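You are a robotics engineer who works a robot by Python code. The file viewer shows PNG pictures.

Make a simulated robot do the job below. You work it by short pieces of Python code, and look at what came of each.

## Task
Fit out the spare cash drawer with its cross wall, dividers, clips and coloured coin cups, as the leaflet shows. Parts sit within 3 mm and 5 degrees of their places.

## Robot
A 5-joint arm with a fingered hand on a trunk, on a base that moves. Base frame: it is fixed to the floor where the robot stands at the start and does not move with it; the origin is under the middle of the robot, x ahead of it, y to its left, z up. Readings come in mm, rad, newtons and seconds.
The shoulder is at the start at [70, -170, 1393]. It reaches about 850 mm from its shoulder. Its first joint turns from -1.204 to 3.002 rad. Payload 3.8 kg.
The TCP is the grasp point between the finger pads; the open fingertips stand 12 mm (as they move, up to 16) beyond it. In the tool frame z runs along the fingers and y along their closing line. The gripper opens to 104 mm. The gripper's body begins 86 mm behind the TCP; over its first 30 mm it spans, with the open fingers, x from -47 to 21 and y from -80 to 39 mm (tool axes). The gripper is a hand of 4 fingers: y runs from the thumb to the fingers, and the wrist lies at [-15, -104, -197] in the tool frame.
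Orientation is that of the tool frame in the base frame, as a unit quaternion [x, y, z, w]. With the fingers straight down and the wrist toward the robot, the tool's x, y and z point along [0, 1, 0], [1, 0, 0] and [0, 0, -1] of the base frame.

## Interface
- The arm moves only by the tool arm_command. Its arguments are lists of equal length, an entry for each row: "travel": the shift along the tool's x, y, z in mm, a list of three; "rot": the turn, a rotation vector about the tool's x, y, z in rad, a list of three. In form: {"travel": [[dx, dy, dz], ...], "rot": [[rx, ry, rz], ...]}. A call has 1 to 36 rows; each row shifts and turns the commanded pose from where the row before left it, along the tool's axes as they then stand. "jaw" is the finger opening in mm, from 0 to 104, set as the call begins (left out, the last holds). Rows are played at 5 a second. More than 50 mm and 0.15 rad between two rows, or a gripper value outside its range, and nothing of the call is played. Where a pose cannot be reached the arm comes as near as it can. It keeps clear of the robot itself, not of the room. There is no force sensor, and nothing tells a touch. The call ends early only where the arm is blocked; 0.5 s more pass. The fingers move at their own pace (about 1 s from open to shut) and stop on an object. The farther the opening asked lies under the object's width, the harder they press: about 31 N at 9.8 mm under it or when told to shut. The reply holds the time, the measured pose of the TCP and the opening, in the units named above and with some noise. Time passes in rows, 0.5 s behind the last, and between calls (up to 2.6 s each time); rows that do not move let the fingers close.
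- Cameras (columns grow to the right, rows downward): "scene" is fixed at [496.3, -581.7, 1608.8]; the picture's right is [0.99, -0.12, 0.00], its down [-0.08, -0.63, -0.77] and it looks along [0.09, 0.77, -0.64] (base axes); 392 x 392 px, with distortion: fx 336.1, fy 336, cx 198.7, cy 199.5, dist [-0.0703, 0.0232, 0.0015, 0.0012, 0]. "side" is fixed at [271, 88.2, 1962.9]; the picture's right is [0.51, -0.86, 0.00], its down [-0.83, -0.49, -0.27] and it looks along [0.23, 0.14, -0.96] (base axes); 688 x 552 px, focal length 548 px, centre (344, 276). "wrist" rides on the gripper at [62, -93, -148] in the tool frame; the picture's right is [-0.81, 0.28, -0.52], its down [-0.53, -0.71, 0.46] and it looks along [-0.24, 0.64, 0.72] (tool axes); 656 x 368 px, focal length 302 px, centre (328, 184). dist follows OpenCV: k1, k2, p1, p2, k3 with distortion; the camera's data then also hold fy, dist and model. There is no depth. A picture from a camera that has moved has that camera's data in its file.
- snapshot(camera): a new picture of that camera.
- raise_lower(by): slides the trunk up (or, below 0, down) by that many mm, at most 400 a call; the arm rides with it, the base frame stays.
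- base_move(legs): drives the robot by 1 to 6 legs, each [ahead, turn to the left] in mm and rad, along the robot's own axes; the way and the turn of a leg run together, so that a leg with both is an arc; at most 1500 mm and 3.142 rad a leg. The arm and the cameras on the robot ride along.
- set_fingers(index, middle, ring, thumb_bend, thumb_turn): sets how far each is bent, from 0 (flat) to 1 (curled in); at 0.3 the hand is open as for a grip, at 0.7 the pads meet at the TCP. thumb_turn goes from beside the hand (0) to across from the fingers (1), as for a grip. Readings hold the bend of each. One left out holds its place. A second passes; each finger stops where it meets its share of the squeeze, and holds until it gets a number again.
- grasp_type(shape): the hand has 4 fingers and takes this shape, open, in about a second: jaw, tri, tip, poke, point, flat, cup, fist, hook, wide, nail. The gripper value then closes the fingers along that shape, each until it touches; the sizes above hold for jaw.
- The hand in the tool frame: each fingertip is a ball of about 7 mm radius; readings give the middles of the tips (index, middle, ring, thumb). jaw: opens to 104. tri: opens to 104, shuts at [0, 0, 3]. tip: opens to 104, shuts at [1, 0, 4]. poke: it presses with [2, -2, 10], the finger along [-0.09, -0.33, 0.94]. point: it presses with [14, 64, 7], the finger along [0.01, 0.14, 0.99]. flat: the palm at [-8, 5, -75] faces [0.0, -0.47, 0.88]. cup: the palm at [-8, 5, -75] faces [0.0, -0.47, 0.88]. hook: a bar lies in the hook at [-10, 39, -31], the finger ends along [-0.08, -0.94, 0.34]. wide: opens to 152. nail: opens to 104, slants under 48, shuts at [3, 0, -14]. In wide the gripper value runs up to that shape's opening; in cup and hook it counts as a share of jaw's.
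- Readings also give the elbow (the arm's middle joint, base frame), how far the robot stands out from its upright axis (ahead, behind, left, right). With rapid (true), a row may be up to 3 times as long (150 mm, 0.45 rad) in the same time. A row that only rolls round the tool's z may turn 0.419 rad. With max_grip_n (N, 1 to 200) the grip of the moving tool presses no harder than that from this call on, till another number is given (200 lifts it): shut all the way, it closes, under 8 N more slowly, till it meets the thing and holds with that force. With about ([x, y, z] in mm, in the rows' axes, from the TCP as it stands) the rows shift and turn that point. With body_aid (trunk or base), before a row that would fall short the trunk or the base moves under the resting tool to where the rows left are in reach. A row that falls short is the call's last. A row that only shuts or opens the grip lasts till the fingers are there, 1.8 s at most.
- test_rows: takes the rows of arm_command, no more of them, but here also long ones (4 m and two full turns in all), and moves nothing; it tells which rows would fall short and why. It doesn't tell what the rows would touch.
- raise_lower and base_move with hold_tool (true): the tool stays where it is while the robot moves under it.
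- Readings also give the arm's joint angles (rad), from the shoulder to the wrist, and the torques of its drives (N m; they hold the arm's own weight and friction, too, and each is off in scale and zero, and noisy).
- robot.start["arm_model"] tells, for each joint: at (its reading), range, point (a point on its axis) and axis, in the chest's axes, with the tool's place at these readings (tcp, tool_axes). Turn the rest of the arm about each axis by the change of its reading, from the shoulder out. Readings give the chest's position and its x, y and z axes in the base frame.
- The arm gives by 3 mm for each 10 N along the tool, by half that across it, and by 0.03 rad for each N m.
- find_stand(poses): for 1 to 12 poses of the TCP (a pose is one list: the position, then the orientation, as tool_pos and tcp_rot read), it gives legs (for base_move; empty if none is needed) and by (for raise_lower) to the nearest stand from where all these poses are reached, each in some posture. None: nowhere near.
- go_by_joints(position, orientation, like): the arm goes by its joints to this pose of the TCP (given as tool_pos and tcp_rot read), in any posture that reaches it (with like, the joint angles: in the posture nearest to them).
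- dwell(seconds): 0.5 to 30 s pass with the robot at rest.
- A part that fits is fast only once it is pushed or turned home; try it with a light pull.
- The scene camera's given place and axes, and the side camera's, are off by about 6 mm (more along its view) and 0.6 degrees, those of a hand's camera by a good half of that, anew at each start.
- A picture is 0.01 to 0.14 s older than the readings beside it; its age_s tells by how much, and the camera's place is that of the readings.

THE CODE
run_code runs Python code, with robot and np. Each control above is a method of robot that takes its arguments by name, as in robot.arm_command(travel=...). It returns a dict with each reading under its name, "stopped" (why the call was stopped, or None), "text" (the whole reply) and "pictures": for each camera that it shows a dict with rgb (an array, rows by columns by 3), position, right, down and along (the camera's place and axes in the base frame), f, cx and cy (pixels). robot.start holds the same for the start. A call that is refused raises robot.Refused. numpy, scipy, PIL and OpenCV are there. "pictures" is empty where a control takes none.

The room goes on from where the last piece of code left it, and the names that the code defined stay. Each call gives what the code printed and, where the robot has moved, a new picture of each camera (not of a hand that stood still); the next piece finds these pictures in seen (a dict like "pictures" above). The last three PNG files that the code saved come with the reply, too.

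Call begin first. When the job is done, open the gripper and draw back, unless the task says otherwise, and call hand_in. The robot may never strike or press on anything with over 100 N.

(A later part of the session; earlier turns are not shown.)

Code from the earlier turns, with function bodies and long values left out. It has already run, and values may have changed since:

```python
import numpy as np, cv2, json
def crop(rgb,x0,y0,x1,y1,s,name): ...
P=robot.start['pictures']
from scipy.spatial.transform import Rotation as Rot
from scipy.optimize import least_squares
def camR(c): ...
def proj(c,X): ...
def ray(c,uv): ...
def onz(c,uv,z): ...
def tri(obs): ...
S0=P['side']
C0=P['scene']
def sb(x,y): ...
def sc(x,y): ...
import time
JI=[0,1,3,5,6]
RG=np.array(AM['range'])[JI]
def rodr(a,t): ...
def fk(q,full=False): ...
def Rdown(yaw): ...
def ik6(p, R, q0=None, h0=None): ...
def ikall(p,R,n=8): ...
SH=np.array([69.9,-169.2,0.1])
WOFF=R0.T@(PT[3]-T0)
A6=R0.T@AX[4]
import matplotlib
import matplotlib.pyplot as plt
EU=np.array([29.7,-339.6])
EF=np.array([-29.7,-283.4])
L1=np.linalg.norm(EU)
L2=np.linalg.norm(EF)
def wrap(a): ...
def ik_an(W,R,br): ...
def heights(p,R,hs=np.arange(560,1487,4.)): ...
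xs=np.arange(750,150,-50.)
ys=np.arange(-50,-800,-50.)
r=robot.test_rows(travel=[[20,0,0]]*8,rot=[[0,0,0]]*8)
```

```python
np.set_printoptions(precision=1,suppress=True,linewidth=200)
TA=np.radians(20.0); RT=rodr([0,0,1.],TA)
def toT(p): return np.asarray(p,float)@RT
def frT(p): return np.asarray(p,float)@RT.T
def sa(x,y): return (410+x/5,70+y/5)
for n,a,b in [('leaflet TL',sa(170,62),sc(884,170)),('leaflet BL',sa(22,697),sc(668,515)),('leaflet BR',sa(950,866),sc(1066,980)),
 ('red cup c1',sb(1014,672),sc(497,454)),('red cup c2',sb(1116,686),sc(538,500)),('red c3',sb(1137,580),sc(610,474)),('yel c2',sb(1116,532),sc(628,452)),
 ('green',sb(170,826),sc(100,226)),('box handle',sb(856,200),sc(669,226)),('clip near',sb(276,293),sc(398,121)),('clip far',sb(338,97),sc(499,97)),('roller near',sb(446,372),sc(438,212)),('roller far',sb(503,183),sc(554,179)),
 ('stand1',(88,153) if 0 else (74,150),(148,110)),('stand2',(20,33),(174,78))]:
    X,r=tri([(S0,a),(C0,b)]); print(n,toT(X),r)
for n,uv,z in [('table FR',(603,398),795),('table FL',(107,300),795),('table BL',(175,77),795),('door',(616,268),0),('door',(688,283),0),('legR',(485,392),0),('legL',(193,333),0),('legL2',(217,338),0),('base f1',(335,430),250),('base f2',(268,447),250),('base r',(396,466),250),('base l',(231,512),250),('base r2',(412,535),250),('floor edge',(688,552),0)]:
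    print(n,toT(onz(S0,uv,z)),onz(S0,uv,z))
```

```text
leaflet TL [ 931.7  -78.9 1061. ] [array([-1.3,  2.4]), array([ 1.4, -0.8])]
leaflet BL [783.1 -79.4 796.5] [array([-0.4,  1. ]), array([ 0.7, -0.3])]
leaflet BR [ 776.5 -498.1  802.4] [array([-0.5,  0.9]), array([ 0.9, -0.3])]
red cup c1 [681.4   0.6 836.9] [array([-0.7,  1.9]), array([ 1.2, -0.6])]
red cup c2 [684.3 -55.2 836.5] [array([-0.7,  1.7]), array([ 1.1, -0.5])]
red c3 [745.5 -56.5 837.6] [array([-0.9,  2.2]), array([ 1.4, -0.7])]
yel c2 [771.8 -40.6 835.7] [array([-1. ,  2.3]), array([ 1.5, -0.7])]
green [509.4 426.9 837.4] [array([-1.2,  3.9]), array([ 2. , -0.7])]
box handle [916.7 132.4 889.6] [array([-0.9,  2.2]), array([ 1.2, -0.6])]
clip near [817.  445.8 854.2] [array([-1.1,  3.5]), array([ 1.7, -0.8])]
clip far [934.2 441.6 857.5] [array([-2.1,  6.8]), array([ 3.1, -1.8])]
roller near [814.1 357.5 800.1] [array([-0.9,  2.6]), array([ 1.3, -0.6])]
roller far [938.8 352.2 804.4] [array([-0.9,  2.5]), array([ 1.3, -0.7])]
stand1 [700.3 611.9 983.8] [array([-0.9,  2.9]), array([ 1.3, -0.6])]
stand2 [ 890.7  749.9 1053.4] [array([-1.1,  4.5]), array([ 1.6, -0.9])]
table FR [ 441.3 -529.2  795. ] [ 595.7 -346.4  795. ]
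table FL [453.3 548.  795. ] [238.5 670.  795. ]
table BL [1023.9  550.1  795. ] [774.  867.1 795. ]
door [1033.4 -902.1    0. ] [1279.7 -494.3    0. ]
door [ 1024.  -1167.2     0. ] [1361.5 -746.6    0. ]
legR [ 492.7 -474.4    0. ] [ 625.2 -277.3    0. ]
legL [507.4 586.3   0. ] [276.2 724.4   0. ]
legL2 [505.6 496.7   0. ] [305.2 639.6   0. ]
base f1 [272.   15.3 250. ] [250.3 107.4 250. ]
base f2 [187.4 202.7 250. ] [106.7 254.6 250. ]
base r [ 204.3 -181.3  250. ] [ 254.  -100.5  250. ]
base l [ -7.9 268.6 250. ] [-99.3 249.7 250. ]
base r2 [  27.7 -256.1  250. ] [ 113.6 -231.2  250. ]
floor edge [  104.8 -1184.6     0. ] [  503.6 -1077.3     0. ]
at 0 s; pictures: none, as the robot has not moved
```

```python
import os,pickle
ST=dict(robot.start); LOG=[]
def upd(r):
    global ST
    if 'tool_pos' in r: ST={k:v for k,v in r.items() if k!='pictures'}; LOG.append(ST)
    if r.get('stopped'): print('STOPPED:',r['stopped'])
    return r
def qnow(): return np.array(ST['joint angles'])[JI]
def chest():
    return np.array(ST['chest position'],float),Rot.from_matrix(np.array(ST['chest axes']).T).as_matrix()
def tool(s=None):
    s=s or ST; return np.array(s['tool_pos'],float),Rot.from_quat(s['tcp_rot']).as_matrix()
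def fkw(q):
    pc,Rc=chest(); p,R=fk(q); return pc+Rc@p,Rc@R
def q7(q): return [float(q[0]),float(q[1]),0.,float(q[2]),0.,float(q[3]),float(q[4])]
W0=P['wrist']; tp,tR=tool(robot.start)
CAMP=tR.T@(W0['position']-tp); CAMR=Rot.from_matrix(camR(W0)@tR).as_matrix(); print(CAMP,CAMR.round(3).tolist())
def rows_from(poses):
    tr=[];ro=[]
    for (p0,Ra),(p1,Rb) in zip(poses[:-1],poses[1:]):
        tr.append((Ra.T@(p1-p0)).tolist()); ro.append(Rot.from_matrix(Ra.T@Rb).as_rotvec().tolist())
    return tr,ro
def jpath(q0,q1,dp=30,dr=0.1):
    n=1
    while True:
        s=np.linspace(0,1,n+1); 
        if n>3: s=0.5*s+0.5*(1-np.cos(np.pi*s))/2
        poses=[fk(q0+(q1-q0)*k) for k in s]; tr,ro=rows_from(poses)
        if max(np.linalg.norm(tr,axis=1))<=dp and max(np.linalg.norm(ro,axis=1))<=dr: return tr,ro,[q0+(q1-q0)*k for k in s]
        n+=1 if n<8 else 2
def play(tr,ro,**kw):
    for i in range(0,len(tr),36):
        r=upd(robot.arm_command(travel=tr[i:i+36],rot=ro[i:i+36],**kw))
        if r.get('stopped') or 'short' in r['text']: print(r['text'].split('\n')[0:2], [l for l in r['text'].split('\n') if 'short' in l]); break
    return r
def show():
    p,R=tool(); pc,Rc=chest(); RTt=RT.T@R
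    print('tcpT',toT(p),'yawT %.2f'%np.degrees(np.arctan2(RTt[1,1],RTt[0,1])),'zaxis',np.round(RTt[:,2]*1000).astype(int),'open',ST['opening'],'chestT',toT(pc),'headT %.2f'%(np.degrees(np.arctan2(Rc[1,0],Rc[0,0])-TA)),'q',np.round(qnow(),3).tolist())
def look_q(camT,tgtT,q0=None,wp=1.0,h=None):
    pc,Rc=chest(); cam=frT(camT); tgt=frT(tgtT); q0=qnow() if q0 is None else q0
    def f(x):
        p,R=fk(x[:5]); p=pc+Rc@p+[0,0,x[5]]; R=Rc@R; c=p+R@CAMP; a=R@CAMR[2]; d=(tgt-c); d/=np.linalg.norm(d)
        return np.r_[wp*(c-cam),1000*(a-d),15*(x[:5]-q0),0.1*x[5]]
    up=ST['trunk travel left (down, up)'][1]
    s=least_squares(f,np.r_[np.clip(q0,RG[:,0]+.061,RG[:,1]-.061),0],bounds=(np.r_[RG[:,0]+.06,-400],np.r_[RG[:,1]-.06,max(up-1,0.01)]))
    p,R=fkw(s.x[:5]); p=p+[0,0,s.x[5]]
    print('q',np.round(s.x[:5],2).tolist(),'dh %.0f'%s.x[5],'cam',toT(p+R@CAMP),'tcp',toT(p),'z',np.round(toT(R[:,2]),2).tolist())
    return s.x[:5],s.x[5]
qL,dh=look_q([560,-330,1120],[850,-290,920])
tr,ro,qs=jpath(qnow(),qL); print(len(tr)); print(np.array([toT(fkw(q)[0]) for q in qs]))
print(robot.test_rows(travel=tr,rot=ro)['text'])
```

```text
[  61.3  -92.2 -148.8] [[-0.812, 0.273, -0.516], [-0.531, -0.713, 0.458], [-0.243, 0.646, 0.724]]
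q [-0.06, 1.86, 2.25, -0.01, 2.94] dh -310 cam [ 245.2 -380.  1170. ] tcp [ 395.9 -341.2 1069.2] z [0.52, 0.75, -0.41]
18
[[ 256.5 -428.7 1028.1]
 [ 265.9 -426.8 1036.1]
 [ 277.2 -424.5 1046.5]
 [ 290.1 -421.5 1059.4]
 [ 304.1 -418.1 1074.9]
 [ 318.8 -414.  1093. ]
 [ 333.5 -409.3 1113.6]
 [ 347.7 -404.1 1136.5]
 [ 360.7 -398.4 1161.3]
 [ 372.1 -392.3 1187.4]
 [ 381.6 -385.9 1214.2]
 [ 389.  -379.2 1240.9]
 [ 394.2 -372.6 1267. ]
 [ 397.5 -366.1 1291.7]
 [ 399.1 -360.  1314.6]
 [ 399.3 -354.3 1335. ]
 [ 398.6 -349.2 1352.8]
 [ 397.3 -344.8 1367.6]
 [ 395.9 -341.2 1379.6]]
every row is in reach
fingertips at the last pose, as now bent (base frame): [[545.0, -191.0, 1393.0], [547.0, -197.0, 1378.0], [547.0, -208.0, 1364.0], [432.0, -173.0, 1370.0]]
at 0 s; pictures: scene, wrist, side
```

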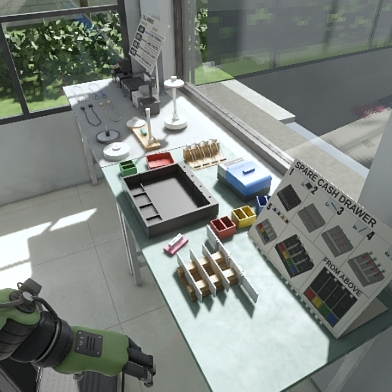

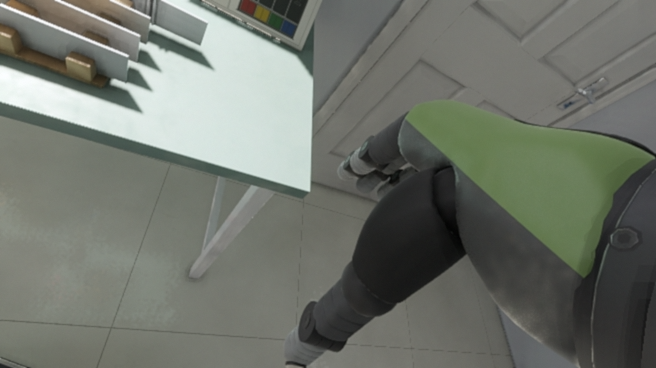

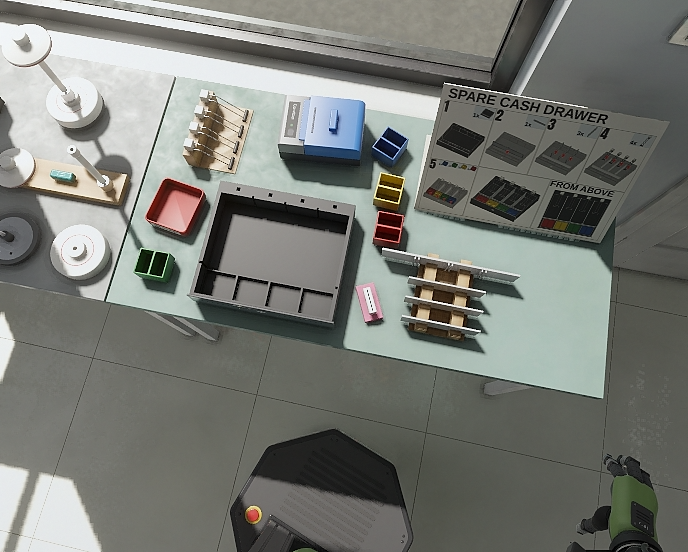

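```python
r=upd(robot.base_move(legs=[[0,np.radians(20)],[130,0],[0,np.radians(90)]])); print(r['text']); show()
```

```text
t: 6.0
tool_pos: [284.7, 515.0, 1029.1]
tcp_rot: [-0.176, 0.984, 0.0, 0.0]
opening: 103.7
shape: jaw
bend: [0.3, 0.3, 0.3, 0.3, 0.97]
fingertips: [[6.0, 58.0, 3.0], [-10.3, 58.6, 3.9], [-28.4, 59.3, -0.3], [0.4, -59.0, 1.8]]
joint angles: [-0.925, 1.977, 0.0, 2.293, 0.0, -0.724, 1.977]
joint torques: [8.46, 5.95, 0.48, 0.74, -0.12, -0.18, 0.0]
elbow: [507.3, 391.6, 1452.3]
trunk travel left (down, up): [-846.0, 94.0]
robot x, y, heading: [121.9, 39.7, 1.924]
stands out: [463.0, 272.0, 309.0, 561.0]
chest position: [122.2, 44.2, 1393.6]
chest axes: [[-0.3444, 0.9388, -0.0003], [-0.9388, -0.3444, 0.0001], [0.0, 0.0003, 1.0]]
tcpT [ 443.7  386.6 1029.1] yawT 90.28 zaxis [    0     0 -1000] open 103.7 chestT [ 129.9   -0.3 1393.6] headT 90.15 q [-0.925, 1.977, 2.293, -0.724, 1.977]
at 6 s; pictures: scene, wrist, side
```

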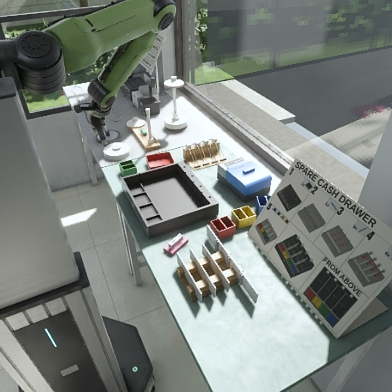

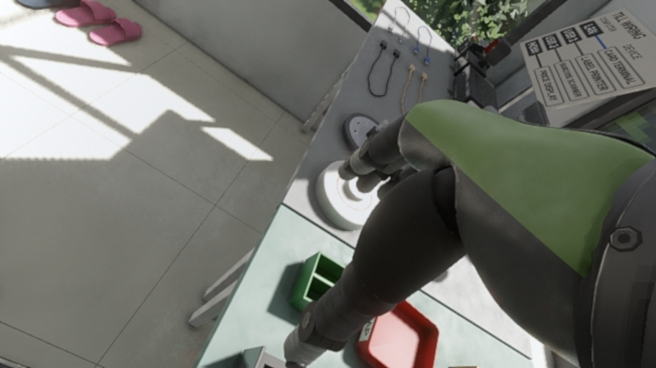

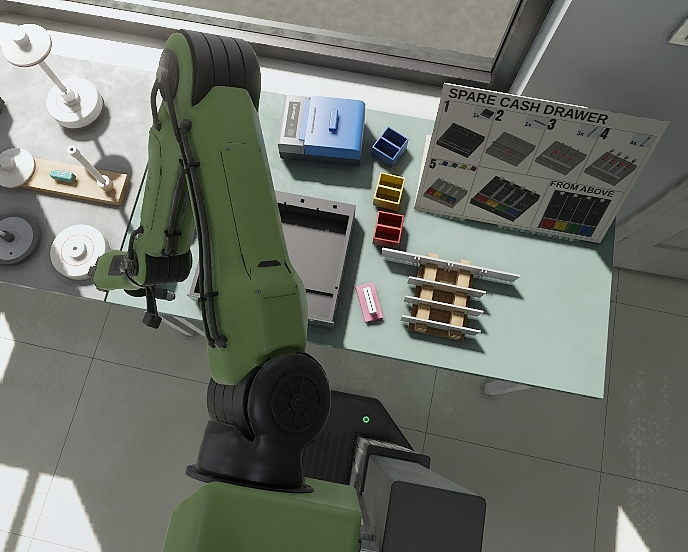

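```python
HANDPTS=np.array([[6,59,11],[-28,60,8],[0,-60,10],[62,-93,-148],[80,-110,-150],[-47,0,-60],[24,0,-60],[-15,-104,-197]],float)
def look_q(camT,tgtT,pix=(190,170),wp=1.0,n=14,hmin=1000,verbose=True,pc_=None):
    pc,Rc=chest(); cam=frT(camT); tgt=frT(tgtT); qc=qnow()
    if pc_ is not None: pc=pc_
    dv=np.array([(pix[0]-328)/302.1,(pix[1]-184)/302.1,1]); dv=CAMR.T@dv/np.linalg.norm(dv)
    def f(x):
        p,R=fk(x[:5]); p=pc+Rc@p+[0,0,x[5]]; R=Rc@R; c=p+R@CAMP; a=R@dv; d=(tgt-c); d/=np.linalg.norm(d)
        return np.r_[wp*(c-cam),600*(a-d),8*(x[:5]-qc),0.03*x[5]]
    up=ST['trunk travel left (down, up)'][1]; rs=np.random.RandomState(1); best=None
    lo=np.r_[RG[:,0]+.06,hmin-pc[2]]; hi=np.r_[RG[:,1]-.06,max(up-1,0.01)]
    lo[1]=0.5
    for k in range(n):
        x0=np.r_[qc,0] if k==0 else rs.uniform(lo,hi)
        s=least_squares(f,np.clip(x0,lo+1e-3,hi-1e-3),bounds=(lo,hi),x_scale=[1,1,1,1,1,300],max_nfev=40)
        if best is None or s.cost<best.cost: best=s
    s=best; p,R=fk(s.x[:5]); p=pc+Rc@p+[0,0,s.x[5]]; R=Rc@R
    if verbose: print('q',np.round(s.x[:5],2).tolist(),'h %.0f'%(pc[2]+s.x[5]),'cam',toT(p+R@CAMP),'tcp',toT(p),'z',np.round(toT(R[:,2]),2).tolist(),'minz %.0f'%(p+HANDPTS@R.T)[:,2].min(),'cost %.0f'%np.sqrt(2*s.cost))
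    return s.x[:5],pc[2]+s.x[5]
def trunk(by):
    r=None
    while abs(by)>0.05:
        d=float(np.clip(by,-400,400)); r=upd(robot.raise_lower(by=d)); by-=d
        if r.get('stopped'): break
    return r
def lowest(qs,h):
    pc,Rc=chest(); out=[]
    for q in qs:
        p,R,pts,_=fk(q,True); out.append(min((p+HANDPTS@R.T)[:,2].min(),pts[2,2]-60,pts[3,2]-50)+h)
    return np.array(out)
def goq(q,h,zsafe=930,dp=40,dr=0.12,**kw):
    # arm by joints to q and trunk to h, with the hand above zsafe while the arm moves
    tr,ro,qs=jpath(qnow(),q,dp,dr); hc=chest()[0][2]; top=hc+ST['trunk travel left (down, up)'][1]
    need=zsafe-lowest(qs,0).min(); hm=max(need,min(hc,h))
    if hc>=need and h<=hc: hm=hc
    elif h>=need and h>=hc: hm=h
    assert hm<=top+0.5,(hm,top)
    if abs(hm-hc)>0.5: trunk(hm-hc)
    r=play(tr,ro,**kw)
    d=h-chest()[0][2]
    if abs(d)>0.5: trunk(d)
    show()
VIEWS={}
def snap(name,cam='wrist'):
    r=upd(robot.snapshot(camera=cam)); c=dict(r['pictures'][cam]); c['st']=ST; VIEWS[name]=c; return c
A=[]
for cam,tg in [([610,200,1120],[610,200,830]),([520,200,1080],[700,200,830]),([600,300,1020],[570,345,840]),([750,400,1060],[860,420,830]),([860,300,1050],[860,420,830])]:
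    A.append(look_q(cam,tg))
```

```text
q [-1.09, 1.41, 1.65, -0.18, 0.76] h 1482 cam [ 597.1  133.2 1104.4] tcp [672.7 229.6 965.2] z [0.44, -0.09, -0.89] minz 936 cost 77
q [-0.89, 0.95, 1.92, -1.4, 1.84] h 1487 cam [ 519.4  199.1 1079.5] tcp [645.9 122.8 967.3] z [0.16, -0.31, -0.94] minz 953 cost 11
q [-1.09, 1.95, 1.53, 0.17, 1.27] h 1294 cam [ 599.7  298.7 1019.7] tcp [635.7 397.5 866.9] z [0.28, -0.08, -0.96] minz 842 cost 12
q [0.55, 0.74, 0.09, -0.63, 1.21] h 1487 cam [ 735.6  407.6 1054.5] tcp [820.7 330.  909.1] z [-0.02, -0.07, -1.0] minz 897 cost 30
q [-0.91, 1.87, 0.77, 0.92, 0.21] h 1192 cam [ 857.5  299.3 1050.1] tcp [847.1 452.4 946. ] z [0.5, 0.56, -0.66] minz 908 cost 24
at 6 s; pictures: none, as the robot has not moved
```

```python
def save(c,name,box=None,s=2,gain=None):
    a=np.asarray(c['rgb'] if isinstance(c,dict) else c).astype(np.float32)
    if gain: a=255*(a/255)**gain
    h,w=a.shape[:2]; box=box or (0,0,w,h); crop(a.clip(0,255),*box,s,name)
goq(*A[0]); c=snap('d0'); save(c,'a.png',gain=0.7)
goq(*A[1]); c=snap('d1'); save(c,'b.png',gain=0.7)
print(np.round(A[1][0],3), fkw(qnow())[0]-tool()[0])
```

```text
tcpT [672.4 229.6 965.4] yawT 116.18 zaxis [ 437  -89 -895] open 103.7 chestT [ 131.    -1.2 1482.1] headT 90.08 q [-1.091, 1.407, 1.649, -0.176, 0.759]
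tcpT [647.7 123.  967.9] yawT 15.60 zaxis [ 164 -308 -937] open 103.7 chestT [ 130.    -1.5 1486.7] headT 90.08 q [-0.888, 0.946, 1.923, -1.412, 1.843]
[-0.9  0.9  1.9 -1.4  1.8] [-0.  -2.8  0.2]
at 15 s; pictures: scene, wrist, side, a.png, b.png
```

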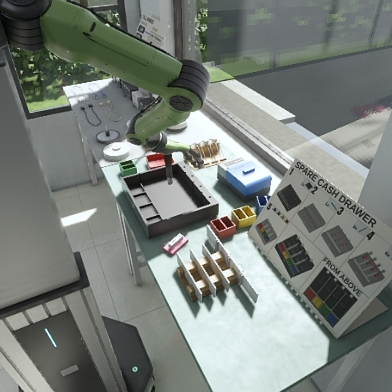

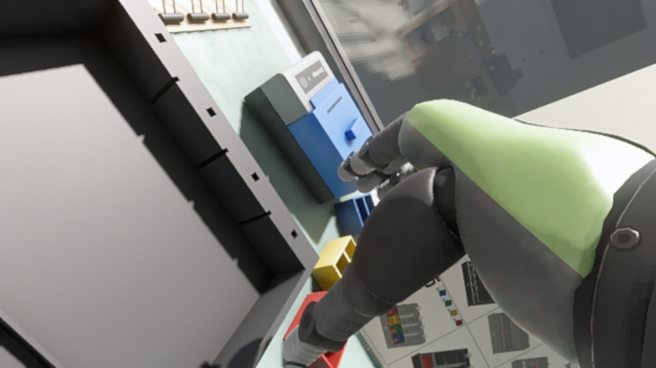

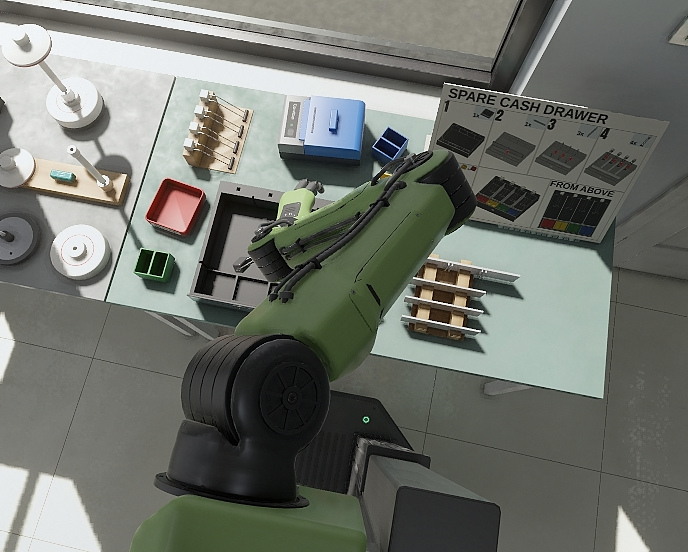

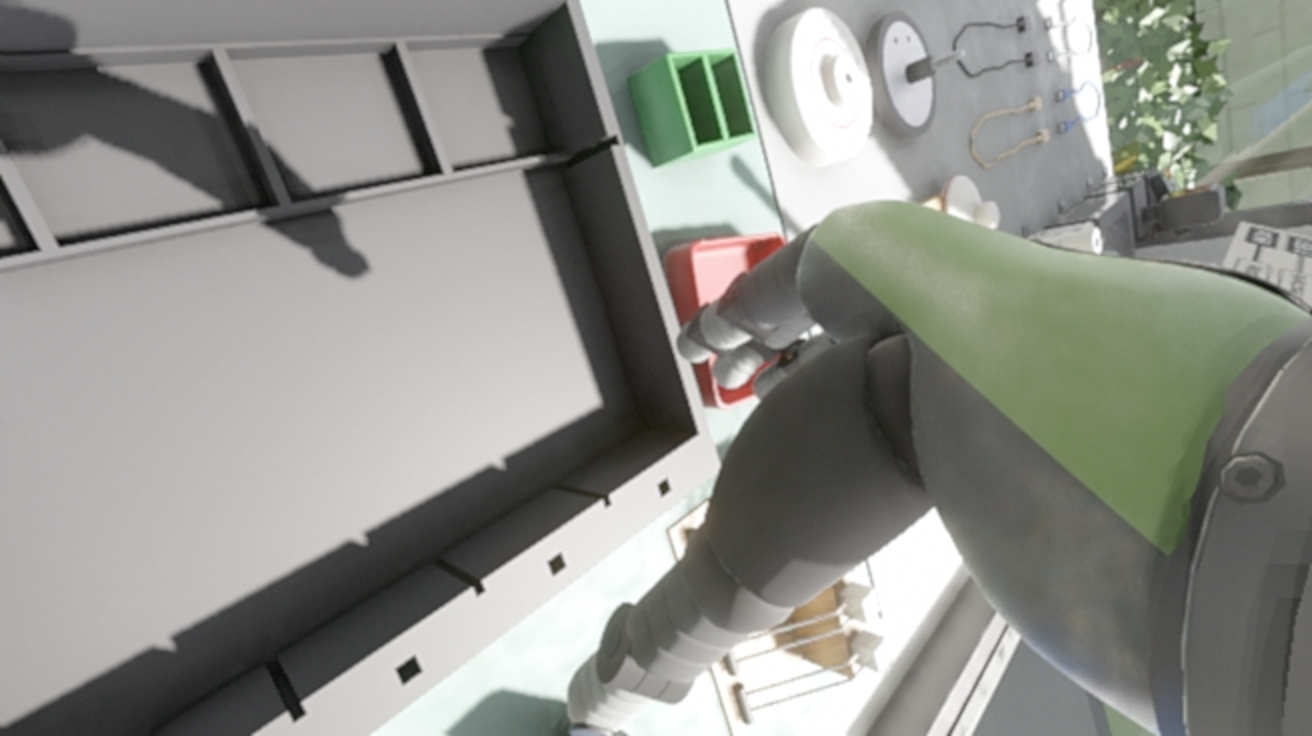

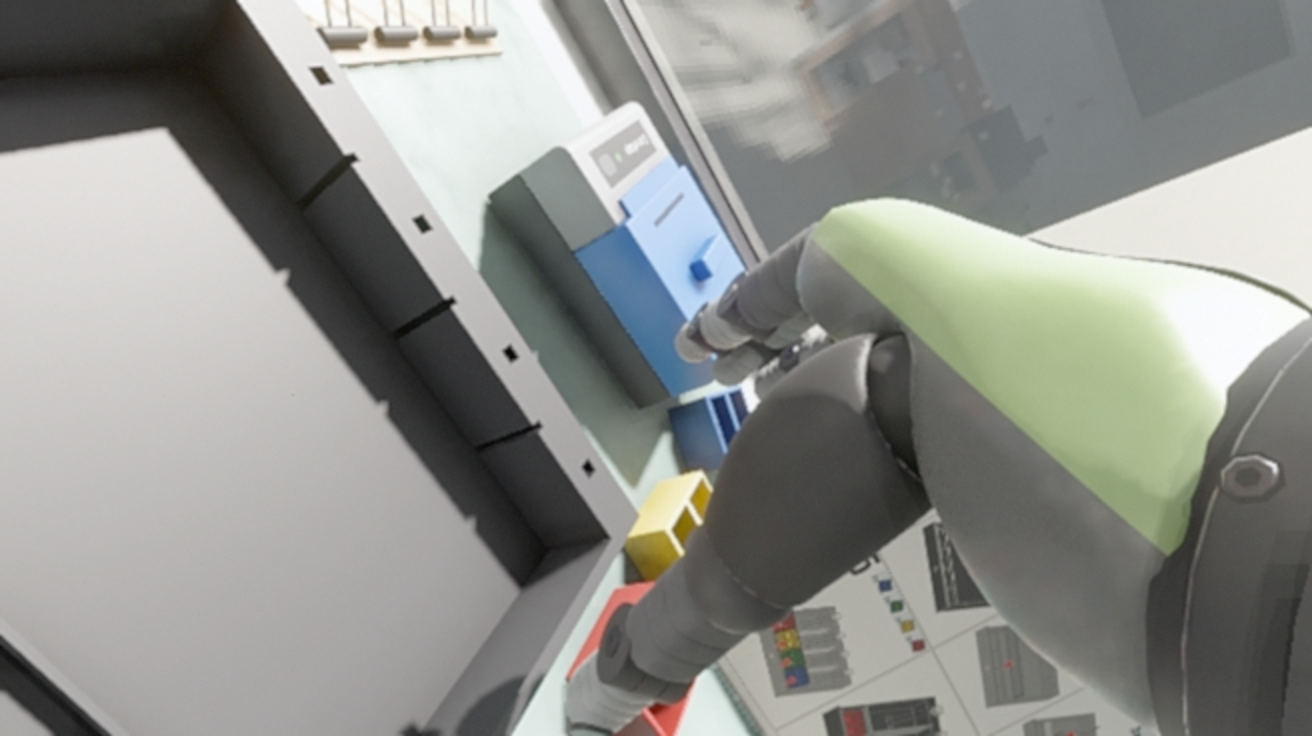

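```python
POLY=np.array([(335,170),(402,108),(415,97),(450,95),(520,114),(656,146),(656,368),(560,368),(497,322),(467,259),(402,304),(348,353),(318,368),(280,368),(280,340),(302,298),(349,260),(357,220),(376,197),(352,197)],np.int32)
MASK=np.zeros((368,656),np.uint8); cv2.fillPoly(MASK,[POLY],1); MASK=cv2.dilate(MASK,np.ones((11,11),np.uint8))
def camfrom(p,R): return dict(position=p+R@CAMP,right=R@CAMR[0],down=R@CAMR[1],along=R@CAMR[2],f=302.1,cx=328.,cy=184.)
def visible(c,X,mask=None):
    mask=MASK if mask is None else mask
    X=np.atleast_2d(X); uv=proj(c,X); z=(X-c['position'])@np.array(c['along']); out=[]
    for (u,v),zz in zip(uv,z): out.append(zz>0 and 12<u<644 and 12<v<356 and not mask[int(v),int(u)])
    return np.array(out)
H0=np.array([tri([(VIEWS['d0'],np.array(a)/2),(VIEWS['d1'],np.array(b)/2)])[0] for a,b in [((664,487),(320,74)),((557,564),(422,224)),((409,669),(510,353))]])
H0=np.r_[H0,[2*H0[2]-H0[1]]]; print(toT(H0))
rs=np.random.RandomState(3); pc,Rc=chest(); cand=[]
t=time.time()
while time.time()-t<25:
    q=rs.uniform([-1.08,0.6,0.4,-1.9,-2.9],[0.8,2.4,2.4,1.9,2.9]); p,R=fk(q); R=Rc@R; p=Rc@p+[pc[0],pc[1],0]
    if R[2,2]>-0.8: continue
    pT=toT(p)
    if not(500<pT[0]<850 and 30<pT[1]<430): continue
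    h=rs.uniform(925,965)-(p+HANDPTS@R.T)[:,2].min()
    if not 1100<h<1486: continue
    c=camfrom(p+[0,0,h],R); v=visible(c,H0)
    if v.sum()>=3: cand.append((q,h,R,c['position'],v.sum()))
print(len(cand))
sel=[]; refs=[(tool(VIEWS[k]['st'])[1],VIEWS[k]['position']) for k in ('d0','d1')]
for i in range(10):
    sc_=[min(Rot.from_matrix(R.T@Rr).magnitude()+np.linalg.norm(cp-pr)/300 for Rr,pr in refs)+0.15*nv for q,h,R,cp,nv in cand]
    k=cand[int(np.argmax(sc_))]; sel.append(k); refs.append((k[2],k[3]))
sel.sort(key=lambda k:k[0][4])
for q,h,R,cp,nv in sel:
    y=toT(R[:,1]); print(np.round(q,2).tolist(),'%.0f'%h,toT(cp),nv,'yaw %.0f'%np.degrees(np.arctan2(y[1],y[0])))
```

```text
[[728.9 301.7 869.2]
 [727.2 231.5 870.3]
 [725.9 162.3 870.6]
 [724.7  93.2 870.9]]
123
[-1.07, 0.99, 2.27, -1.8, -2.84] 1412 [ 528.   154.9 1136.5] 4 yaw -52
[-0.91, 1.06, 0.44, 1.45, -0.11] 1420 [ 804.3 -114.  1054.5] 4 yaw 150
[-1.07, 1.79, 0.58, 1.86, 0.06] 1196 [ 868.8  208.2 1042.5] 3 yaw -165
[-0.88, 1.0, 0.52, 1.19, 0.61] 1449 [ 735.9  -93.8 1069.9] 4 yaw 112
[-0.81, 1.49, 0.47, 1.87, 0.8] 1241 [ 836.2   83.5 1067.4] 3 yaw 148
[0.69, 0.87, 0.52, -1.89, 1.17] 1352 [ 779.9  455.3 1060.9] 3 yaw -36
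[-1.06, 1.44, 0.58, 1.2, 1.46] 1361 [ 802.2   82.3 1149.3] 4 yaw 96
[-0.12, 0.93, 1.79, -1.88, 1.71] 1328 [ 582.5  427.3 1064.6] 3 yaw -8
[-0.83, 0.98, 0.41, 1.11, 2.04] 1443 [ 755.8  -28.9 1129.7] 4 yaw 43
[-0.71, 0.66, 2.31, -1.82, 2.43] 1421 [ 444.7  250.6 1114.1] 4 yaw -24
at 15 s; pictures: none, as the robot has not moved
```

```python
EXTRA=[]  # extra points in the tool frame (held part)
def spheres(q):
    p,R,pts,_=fk(q,True); E=pts[2]; Wp=pts[3]
    S=[(E,70),(0.67*E+0.33*Wp,60),(0.33*E+0.67*Wp,55),(Wp,50)]
    for v,r in [([6,59,3],10),([-28,60,0],10),([0,-60,2],10),([62,-93,-148],28),([-10,40,-50],35),([-10,-10,-95],45),([-12,-60,-140],45)]+EXTRA: S.append((p+R@np.array(v,float),r))
    return np.array([s[0] for s in S]),np.array([s[1] for s in S],float)
def floor_at(XT,r,base):
    x,y=XT[:,0],XT[:,1]; z=np.full(len(x),float(base))
    m=(y-r<-40)&(y+r>-540)&(x+r>750); z=np.where(m,np.maximum(z,np.minimum(1095,830+(x+r-750)*1.8)),z)
    m=(y+r>560)&(x+r>600); z=np.where(m,np.maximum(z,1090),z)
    m=(x+r>1040); z=np.where(m,9999,z)
    return z
def need_h(qs,base=915,pose=None):
    pc,Rc=pose or chest(); n=-1e9
    for q in qs:
        X,r=spheres(q); XT=toT(X@Rc.T+[pc[0],pc[1],0]); n=max(n,(floor_at(XT,r,base)+r-XT[:,2]).max())
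    return n
def goq(q,h,zsafe=915,dp=40,dr=0.12,quiet=False,**kw):
    q=np.asarray(q,float)
    tr,ro,qs=jpath(qnow(),q,dp,dr); hc=chest()[0][2]; top=hc+ST['trunk travel left (down, up)'][1]
    need=need_h(qs,zsafe)
    if hc>=need and h<=hc: hm=hc
    elif h>=need and h>=hc: hm=h
    else: hm=max(need,min(hc,h))
    if hm>top+1.0: raise ValueError('path too low %.0f %.0f'%(hm,top))
    for i in range(0,1):
        if len(tr)<=36:
            pass
    if abs(hm-hc)>0.5: trunk(min(hm,top)-hc)
    r=play(tr,ro,**kw)
    if np.abs(qnow()-q).max()>0.05: show(); raise ValueError('arm not at q: %s'%np.round(q,3).tolist())
    d=h-chest()[0][2]
    if abs(d)>0.5: trunk(d)
    if not quiet: show()
order=[9,7,5,8,6,3,1,4,2]
qp=qnow()
for i in order:
    q,h=sel[i][:2]; tr,ro,qs=jpath(qp,q,40,.12); print(i,len(tr),'need path %.0f'%need_h(qs),'need end %.0f'%need_h([q]),'h %.0f'%h); qp=q
```

```text
9 10 need path 1450 need end 1406 h 1421
7 10 need path 1406 need end 1319 h 1328
5 10 need path 1326 need end 1326 h 1352
8 22 need path 1500 need end 1500 h 1443
6 12 need path 1501 need end 1314 h 1361
3 6 need path 1436 need end 1436 h 1449
1 10 need path 1436 need end 1394 h 1420
4 10 need path 1407 need end 1218 h 1241
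2 10 need path 1218 need end 1183 h 1196
at 15 s; pictures: none, as the robot has not moved
```

```python
for i in [9,7,5,6,3,1,4,2]:
    q,h=sel[i][:2]
    try:
        goq(q,h)
    except ValueError as e:
        print(i,e); break
    upd(robot.dwell(seconds=0.5)); snap('c%d'%i)
def sheet(names,fn,cols=2,gain=0.7,s=1):
    ims=[(255*(VIEWS[n]['rgb']/255.)**gain).astype(np.uint8) for n in names]
    while len(ims)%cols: ims.append(ims[0]*0)
    im=np.vstack([np.hstack(ims[i:i+cols]) for i in range(0,len(ims),cols)]); save(im,fn,s=s)
sheet([k for k in VIEWS if k[0]=='c'],'a.png')
```

```text
tcpT [501.2 187.6 952.3] yawT -23.32 zaxis [ -19  182 -983] open 103.7 chestT [ 129.2   -0.8 1422.5] headT 90.08 q [-0.705, 0.653, 2.307, -1.813, 2.421]
tcpT [702.5 342.9 955.2] yawT -8.40 zaxis [ 295  -92 -951] open 103.7 chestT [ 129.5   -0.8 1327.6] headT 90.08 q [-0.119, 0.937, 1.798, -1.887, 1.723]
tcpT [766.4 299.9 967.8] yawT -36.17 zaxis [-407 -404 -819] open 103.7 chestT [ 130.3   -1.1 1355.1] headT 90.08 q [0.682, 0.869, 0.538, -1.901, 1.171]
6 path too low 10407 1488
at 29 s; pictures: scene, wrist, side, a.png
```

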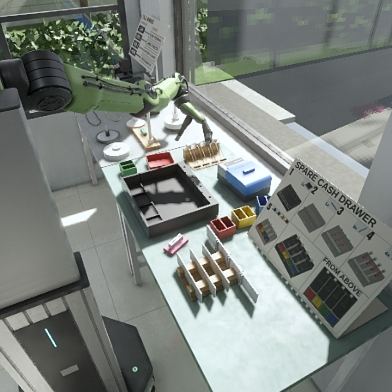

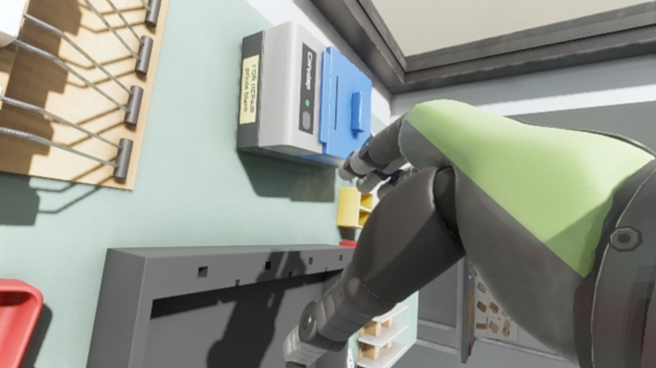

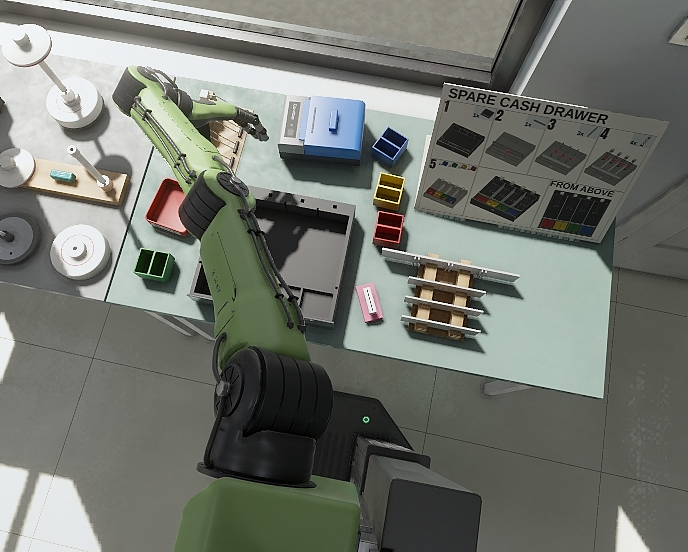

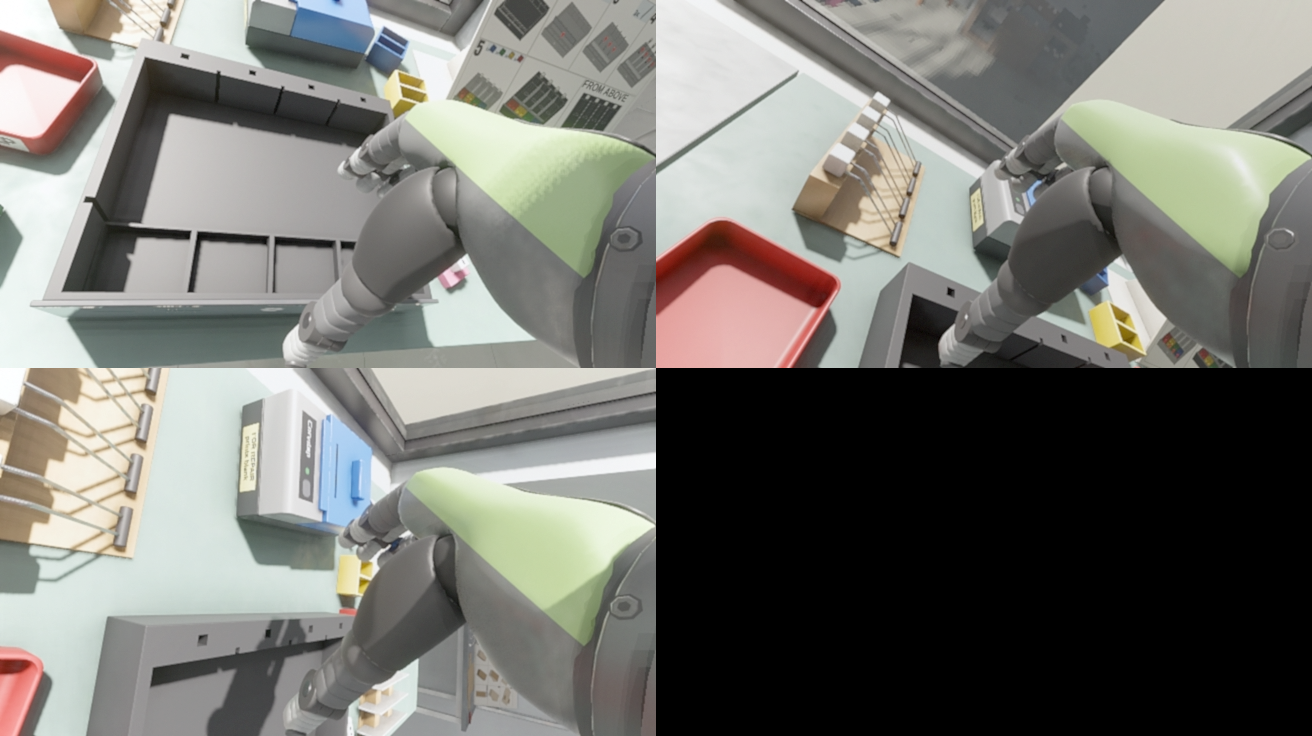

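```python
def goq2(q,h,zsafe=915,**kw):
    q=np.asarray(q,float); qc=qnow(); top=chest()[0][2]+ST['trunk travel left (down, up)'][1]
    lin=lambda a,b:[a+(b-a)*s for s in np.linspace(0,1,12)]
    if need_h(lin(qc,q),zsafe)<top-2: return goq(q,h,zsafe,**kw)
    rs=np.random.RandomState(0); best=None
    for k in range(150):
        v=np.clip((qc+q)/2+rs.randn(5)*[0.4,0.4,0.7,0.5,0.1],RG[:,0]+.08,RG[:,1]-.08); v[1]=max(v[1],0.7); v[2]=min(v[2],2.25)
        cost=np.abs(v-qc).sum()+np.abs(v-q).sum()+0.3*np.linalg.norm(v-(qc+q)/2)
        if best is not None and cost>best[0]: continue
        n=need_h(lin(qc,v)+lin(v,q),zsafe)
        if n<top-10: best=(cost,v,n)
    assert best is not None
    print('via',np.round(best[1],2).tolist())
    goq(best[1],max(best[2]+3,chest()[0][2]),zsafe,quiet=True); goq(q,h,zsafe,**kw)
for i in [6,3,1,4,2]:
    q,h=sel[i][:2]; goq2(q,h); upd(robot.dwell(seconds=0.5)); snap('c%d'%i)
sheet(['c6','c3','c1','c4','c2'],'a.png')
```

```text
via [0.02, 0.93, 0.66, -0.51, 1.39]
tcpT [826.3 163.  985.8] yawT 96.08 zaxis [-173 -114 -978] open 103.7 chestT [ 130.8   -0.9 1362.6] headT 90.08 q [-1.058, 1.443, 0.583, 1.194, 1.463]
tcpT [779.3  37.8 945.5] yawT 111.85 zaxis [ 131  171 -977] open 103.7 chestT [ 130.6   -0.4 1449. ] headT 90.09 q [-0.878, 0.998, 0.52, 1.189, 0.607]
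tcpT [796.2  51.9 971.8] yawT 150.13 zaxis [ 310  505 -805] open 103.7 chestT [ 130.4   -0.4 1419.5] headT 90.08 q [-0.908, 1.059, 0.435, 1.454, -0.113]
tcpT [757.4 222.6 976. ] yawT 147.56 zaxis [-292  293 -911] open 103.7 chestT [ 130.1   -0.  1243. ] headT 90.08 q [-0.815, 1.492, 0.471, 1.869, 0.799]
tcpT [737.  299.4 951.1] yawT -164.91 zaxis [-221  392 -893] open 103.7 chestT [ 130.    -0.2 1200.7] headT 90.08 q [-1.068, 1.792, 0.579, 1.871, 0.063]
at 59 s; pictures: scene, wrist, side, a.png
```

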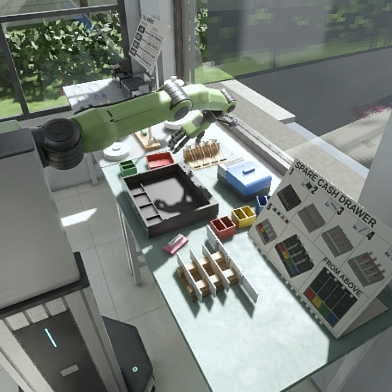

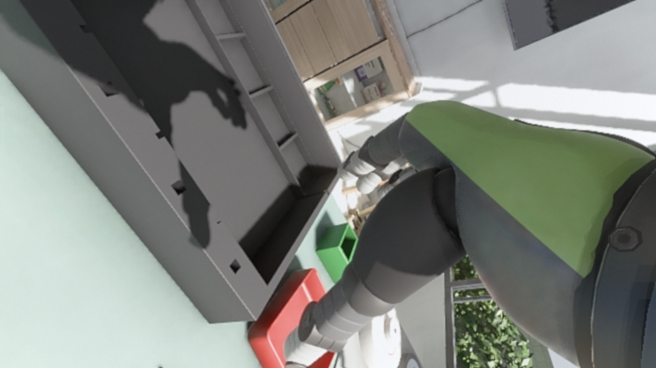

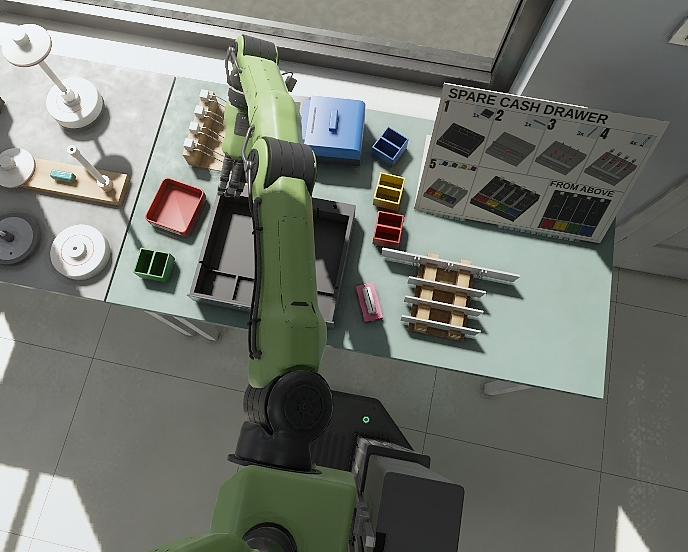

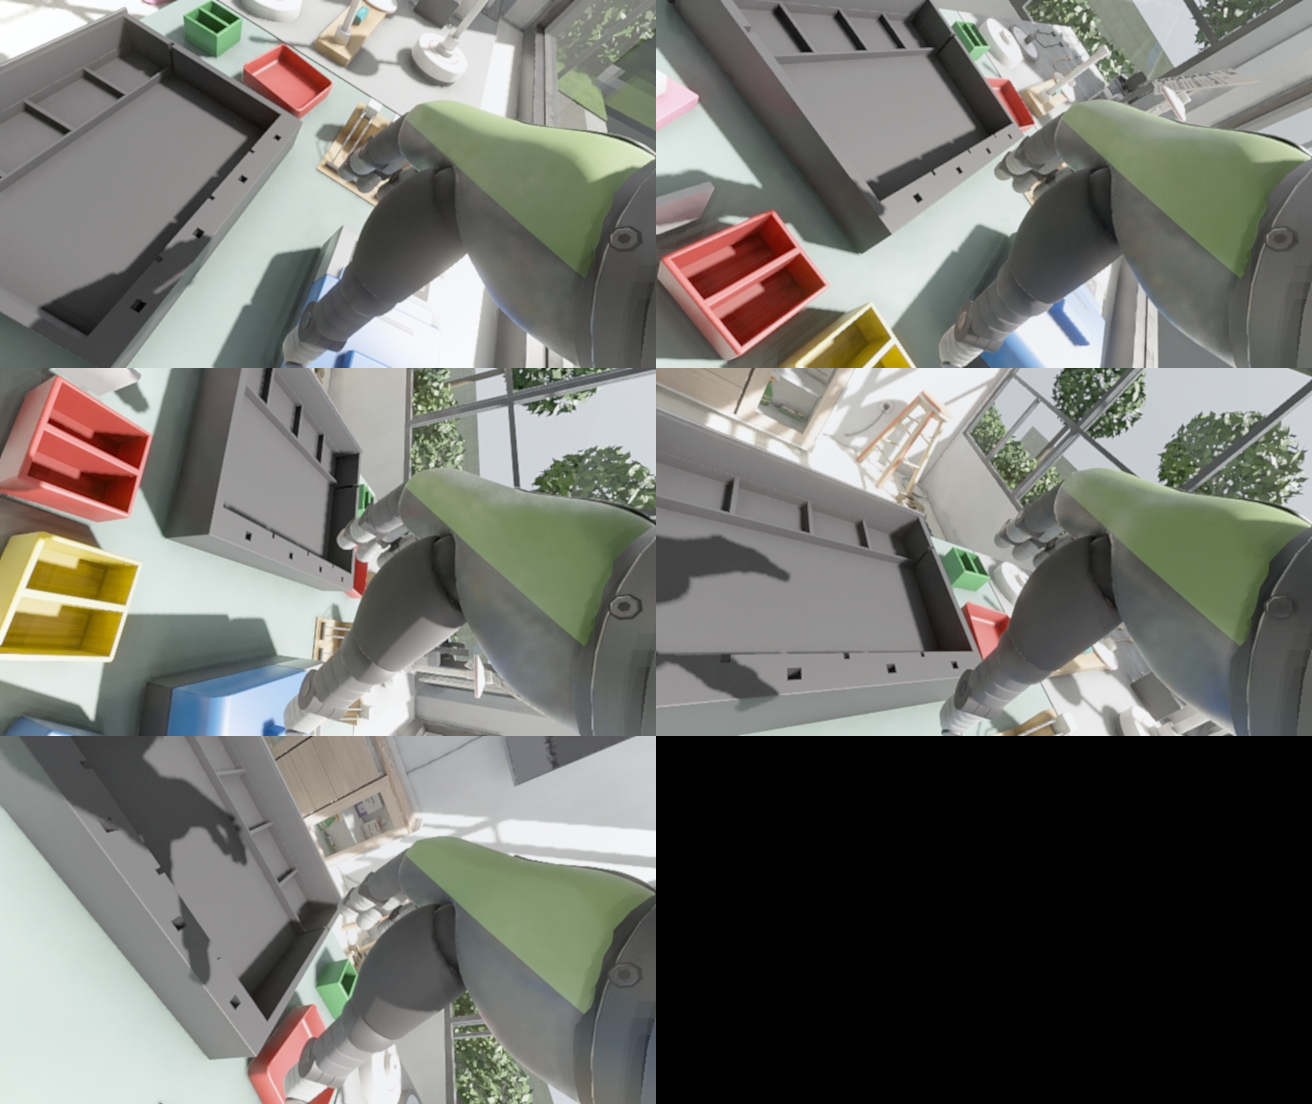

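```python
OBS={'c9':{1:(185,56),2:(252,73),3:(311,87),4:(363,100)},'c7':{1:(294,292),3:(407,339),4:(452,357)},'c5':{1:(203,272),2:(268,265),3:(311,261),4:(340,258)},
'c6':{1:(277,137),2:(243,179),3:(199,233),4:(139,306)},'c3':{4:(262,198),3:(303,170),2:(333,151),1:(354,136)},'c1':{4:(248,169),3:(291,188),2:(321,201),1:(343,211)},
'c4':{3:(139,306),2:(235,300),1:(298,297)},'c2':{1:(235,266),2:(179,188)},'d0':{1:(332,243.5),2:(278.5,282),3:(204.5,334.5)},'d1':{1:(160,37),2:(211,112),3:(255,176.5),4:(294,233.5)}}
# tool pose behind each picture, from the camera's own data (finer digits)
CR=[];CP=[]
for k,c in VIEWS.items():
    p,R=tool(c['st']); CR.append(camR(c)@R); CP.append(R.T@(c['position']-p))
print(np.array(CP)); CAMR0=Rot.from_matrix(CR).mean().as_matrix(); CAMP0=np.mean(CP,0); print(CAMP0,np.round(CAMR0,4).tolist())
print([round(np.degrees(Rot.from_matrix(r@CAMR0.T).magnitude()),2) for r in CR])
def toolofview(c):
    R=Rot.from_matrix(camR(c).T@CAMR0).as_matrix(); return c['position']-R@CAMP0,R
def calcam(c,he,dx=None):
    p,R=toolofview(c) if 'tp' not in c else c['tp']
    if dx is not None: R=Rot.from_rotvec(dx[3:]).as_matrix()@R; p=p+dx[:3]
    Rr=Rot.from_rotvec(he[3:6]).as_matrix()@CAMR0; M=Rr@R.T
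    return dict(position=p+R@(CAMP0+he[:3]),right=M[0],down=M[1],along=M[2],f=302.1*(1+(he[6] if len(he)>6 else 0)),cx=328.,cy=184.,rgb=c['rgb'])
def f(x,pr=False):
    he=x[:7]; H=x[7:].reshape(4,3); r=[]
    for k,o in OBS.items():
        c=calcam(VIEWS[k],he); e=np.array([proj(c,H[i-1])[0]-uv for i,uv in o.items()]); r+=list(e.ravel())
        if pr: print(k,e.ravel())
    return np.r_[r,he[:3]/8,he[3:6]/0.015,he[6]/0.0005]
s=least_squares(f,np.r_[np.zeros(7),H0.ravel()],loss='soft_l1'); f(s.x,True); HE=s.x[:7]; HOLES=s.x[7:].reshape(4,3); print(HE[:3],np.degrees(HE[3:6]).round(2).tolist(),HE[6]); print(toT(HOLES))
```

```text
[[  63.2  -92.3 -148.3]
 [  60.3  -92.6 -147.9]
 [  62.2  -92.9 -146.7]
 [  61.7  -92.7 -148.1]
 [  61.5  -92.  -149.2]
 [  61.8  -93.6 -147.7]
 [  62.2  -93.5 -150.8]
 [  62.3  -92.1 -147.5]
 [  63.7  -91.7 -150. ]
 [  62.3  -92.4 -150.3]]
[  62.1  -92.6 -148.7] [[-0.8103, 0.275, -0.5175], [-0.5329, -0.713, 0.4557], [-0.2436, 0.645, 0.7243]]
[np.float64(0.09), np.float64(0.22), np.float64(0.09), np.float64(0.16), np.float64(0.05), np.float64(0.17), np.float64(0.07), np.float64(0.23), np.float64(0.21), np.float64(0.08)]
c9 [ 1.1  0.1  1.5 -0.4  1.   0.3  1.1 -0.3]
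c7 [ 0.5 -0.4  0.8 -0.8 -0.5 -1.3]
c5 [-2.1  1.  -1.4  0.9 -1.8  0.3  0.1 -0.1]
c6 [ 0.5  0.4  0.3 -0.1  0.1 -0.4  0.3 -0.4]
c3 [-0.9 -0.5 -0.5 -0.3 -1.1 -0.8 -0.5 -0.2]
c1 [-0.1  0.1 -0.2  0.2 -0.2  0.6 -0.3  0.5]
c4 [ 0.1 -0.1  0.4  0.2  0.6 -0.4]
c2 [-0.1 -0.1 -0.2 -0.6]
d0 [0.5 0.5 0.3 0.7 0.4 0.7]
d1 [-0.   0.3 -0.3 -0.2 -0.6  0.3 -0.1  0.7]
[ 0.8 -0.6  4.1] [-0.45, 0.36, 0.29] 1.835960710680276e-05
[[731.8 305.6 858.8]
 [731.7 234.  858.9]
 [731.4 162.7 858.4]
 [731.4  90.7 858.7]]
at 59 s; pictures: none, as the robot has not moved
```

```python
cs=[snap('tmp') for i in range(10)]
np.set_printoptions(precision=2)
print('cam pos',np.std([c['position'] for c in cs],0)); 
Rm=Rot.from_matrix([camR(c) for c in cs]); print('cam rot mrad',1000*np.std((Rm*Rm.mean().inv()).as_rotvec(),0))
print('tool pos',np.std([c['st']['tool_pos'] for c in cs],0)); 
Rm=Rot.from_quat([c['st']['tcp_rot'] for c in cs]); print('tool rot mrad',1000*np.std((Rm*Rm.mean().inv()).as_rotvec(),0))
print('chest',np.std([c['st']['chest position'] for c in cs],0),'q',1000*np.std([c['st']['joint angles'] for c in cs],0),'tq',np.std([c['st']['joint torques'] for c in cs],0))
print([c['st']['t'] for c in cs]); print('img noise',np.std(np.array([c['rgb'] for c in cs],float),0).mean())
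for c in cs[:5]: print(c['position'],c['st']['tool_pos'],c['st']['tcp_rot'],c['st']['chest position'],c['st']['robot x, y, heading'])
cs=[upd(robot.dwell(seconds=0.5)) for i in range(8)]
print('tool pos',np.std([c['tool_pos'] for c in cs],0),np.mean([c['tool_pos'] for c in cs],0)); 
Rm=Rot.from_quat([c['tcp_rot'] for c in cs]); print('tool rot mrad',1000*np.std((Rm*Rm.mean().inv()).as_rotvec(),0))
print('chest',np.std([c['chest position'] for c in cs],0),'q',1000*np.std([c['joint angles'] for c in cs],0),'tq',np.std([c['joint torques'] for c in cs],0))
```

```text
cam pos [0. 0. 0.]
cam rot mrad [0. 0. 0.]
tool pos [0. 0. 0.]
tool rot mrad [0. 0. 0.]
chest [0. 0. 0.] q [0. 0. 0. 0. 0. 0. 0.] tq [0. 0. 0. 0. 0. 0. 0.]
[59.0, 59.0, 59.0, 59.0, 59.0, 59.0, 59.0, 59.0, 59.0, 59.0]
img noise 7.208910416597695
[ 746.2  494.2 1046.5] [590.3, 533.3, 950.7] [0.857, -0.461, -0.226, -0.049] [122.3, 44.4, 1200.7] [121.9, 39.7, 1.924]
[ 746.2  494.2 1046.5] [590.3, 533.3, 950.7] [0.857, -0.461, -0.226, -0.049] [122.3, 44.4, 1200.7] [121.9, 39.7, 1.924]
[ 746.2  494.2 1046.5] [590.3, 533.3, 950.7] [0.857, -0.461, -0.226, -0.049] [122.3, 44.4, 1200.7] [121.9, 39.7, 1.924]
[ 746.2  494.2 1046.5] [590.3, 533.3, 950.7] [0.857, -0.461, -0.226, -0.049] [122.3, 44.4, 1200.7] [121.9, 39.7, 1.924]
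[ 746.2  494.2 1046.5] [590.3, 533.3, 950.7] [0.857, -0.461, -0.226, -0.049] [122.3, 44.4, 1200.7] [121.9, 39.7, 1.924]
tool pos [0.   0.11 0.3 ] [590.4  533.43 950.78]
tool rot mrad [0. 0. 0.]
chest [0. 0. 0.] q [0.   0.   0.   1.   0.   0.   0.66] tq [0.15 0.19 0.17 0.24 0.01 0.02 0.02]
at 63 s; pictures: scene, wrist, side
```

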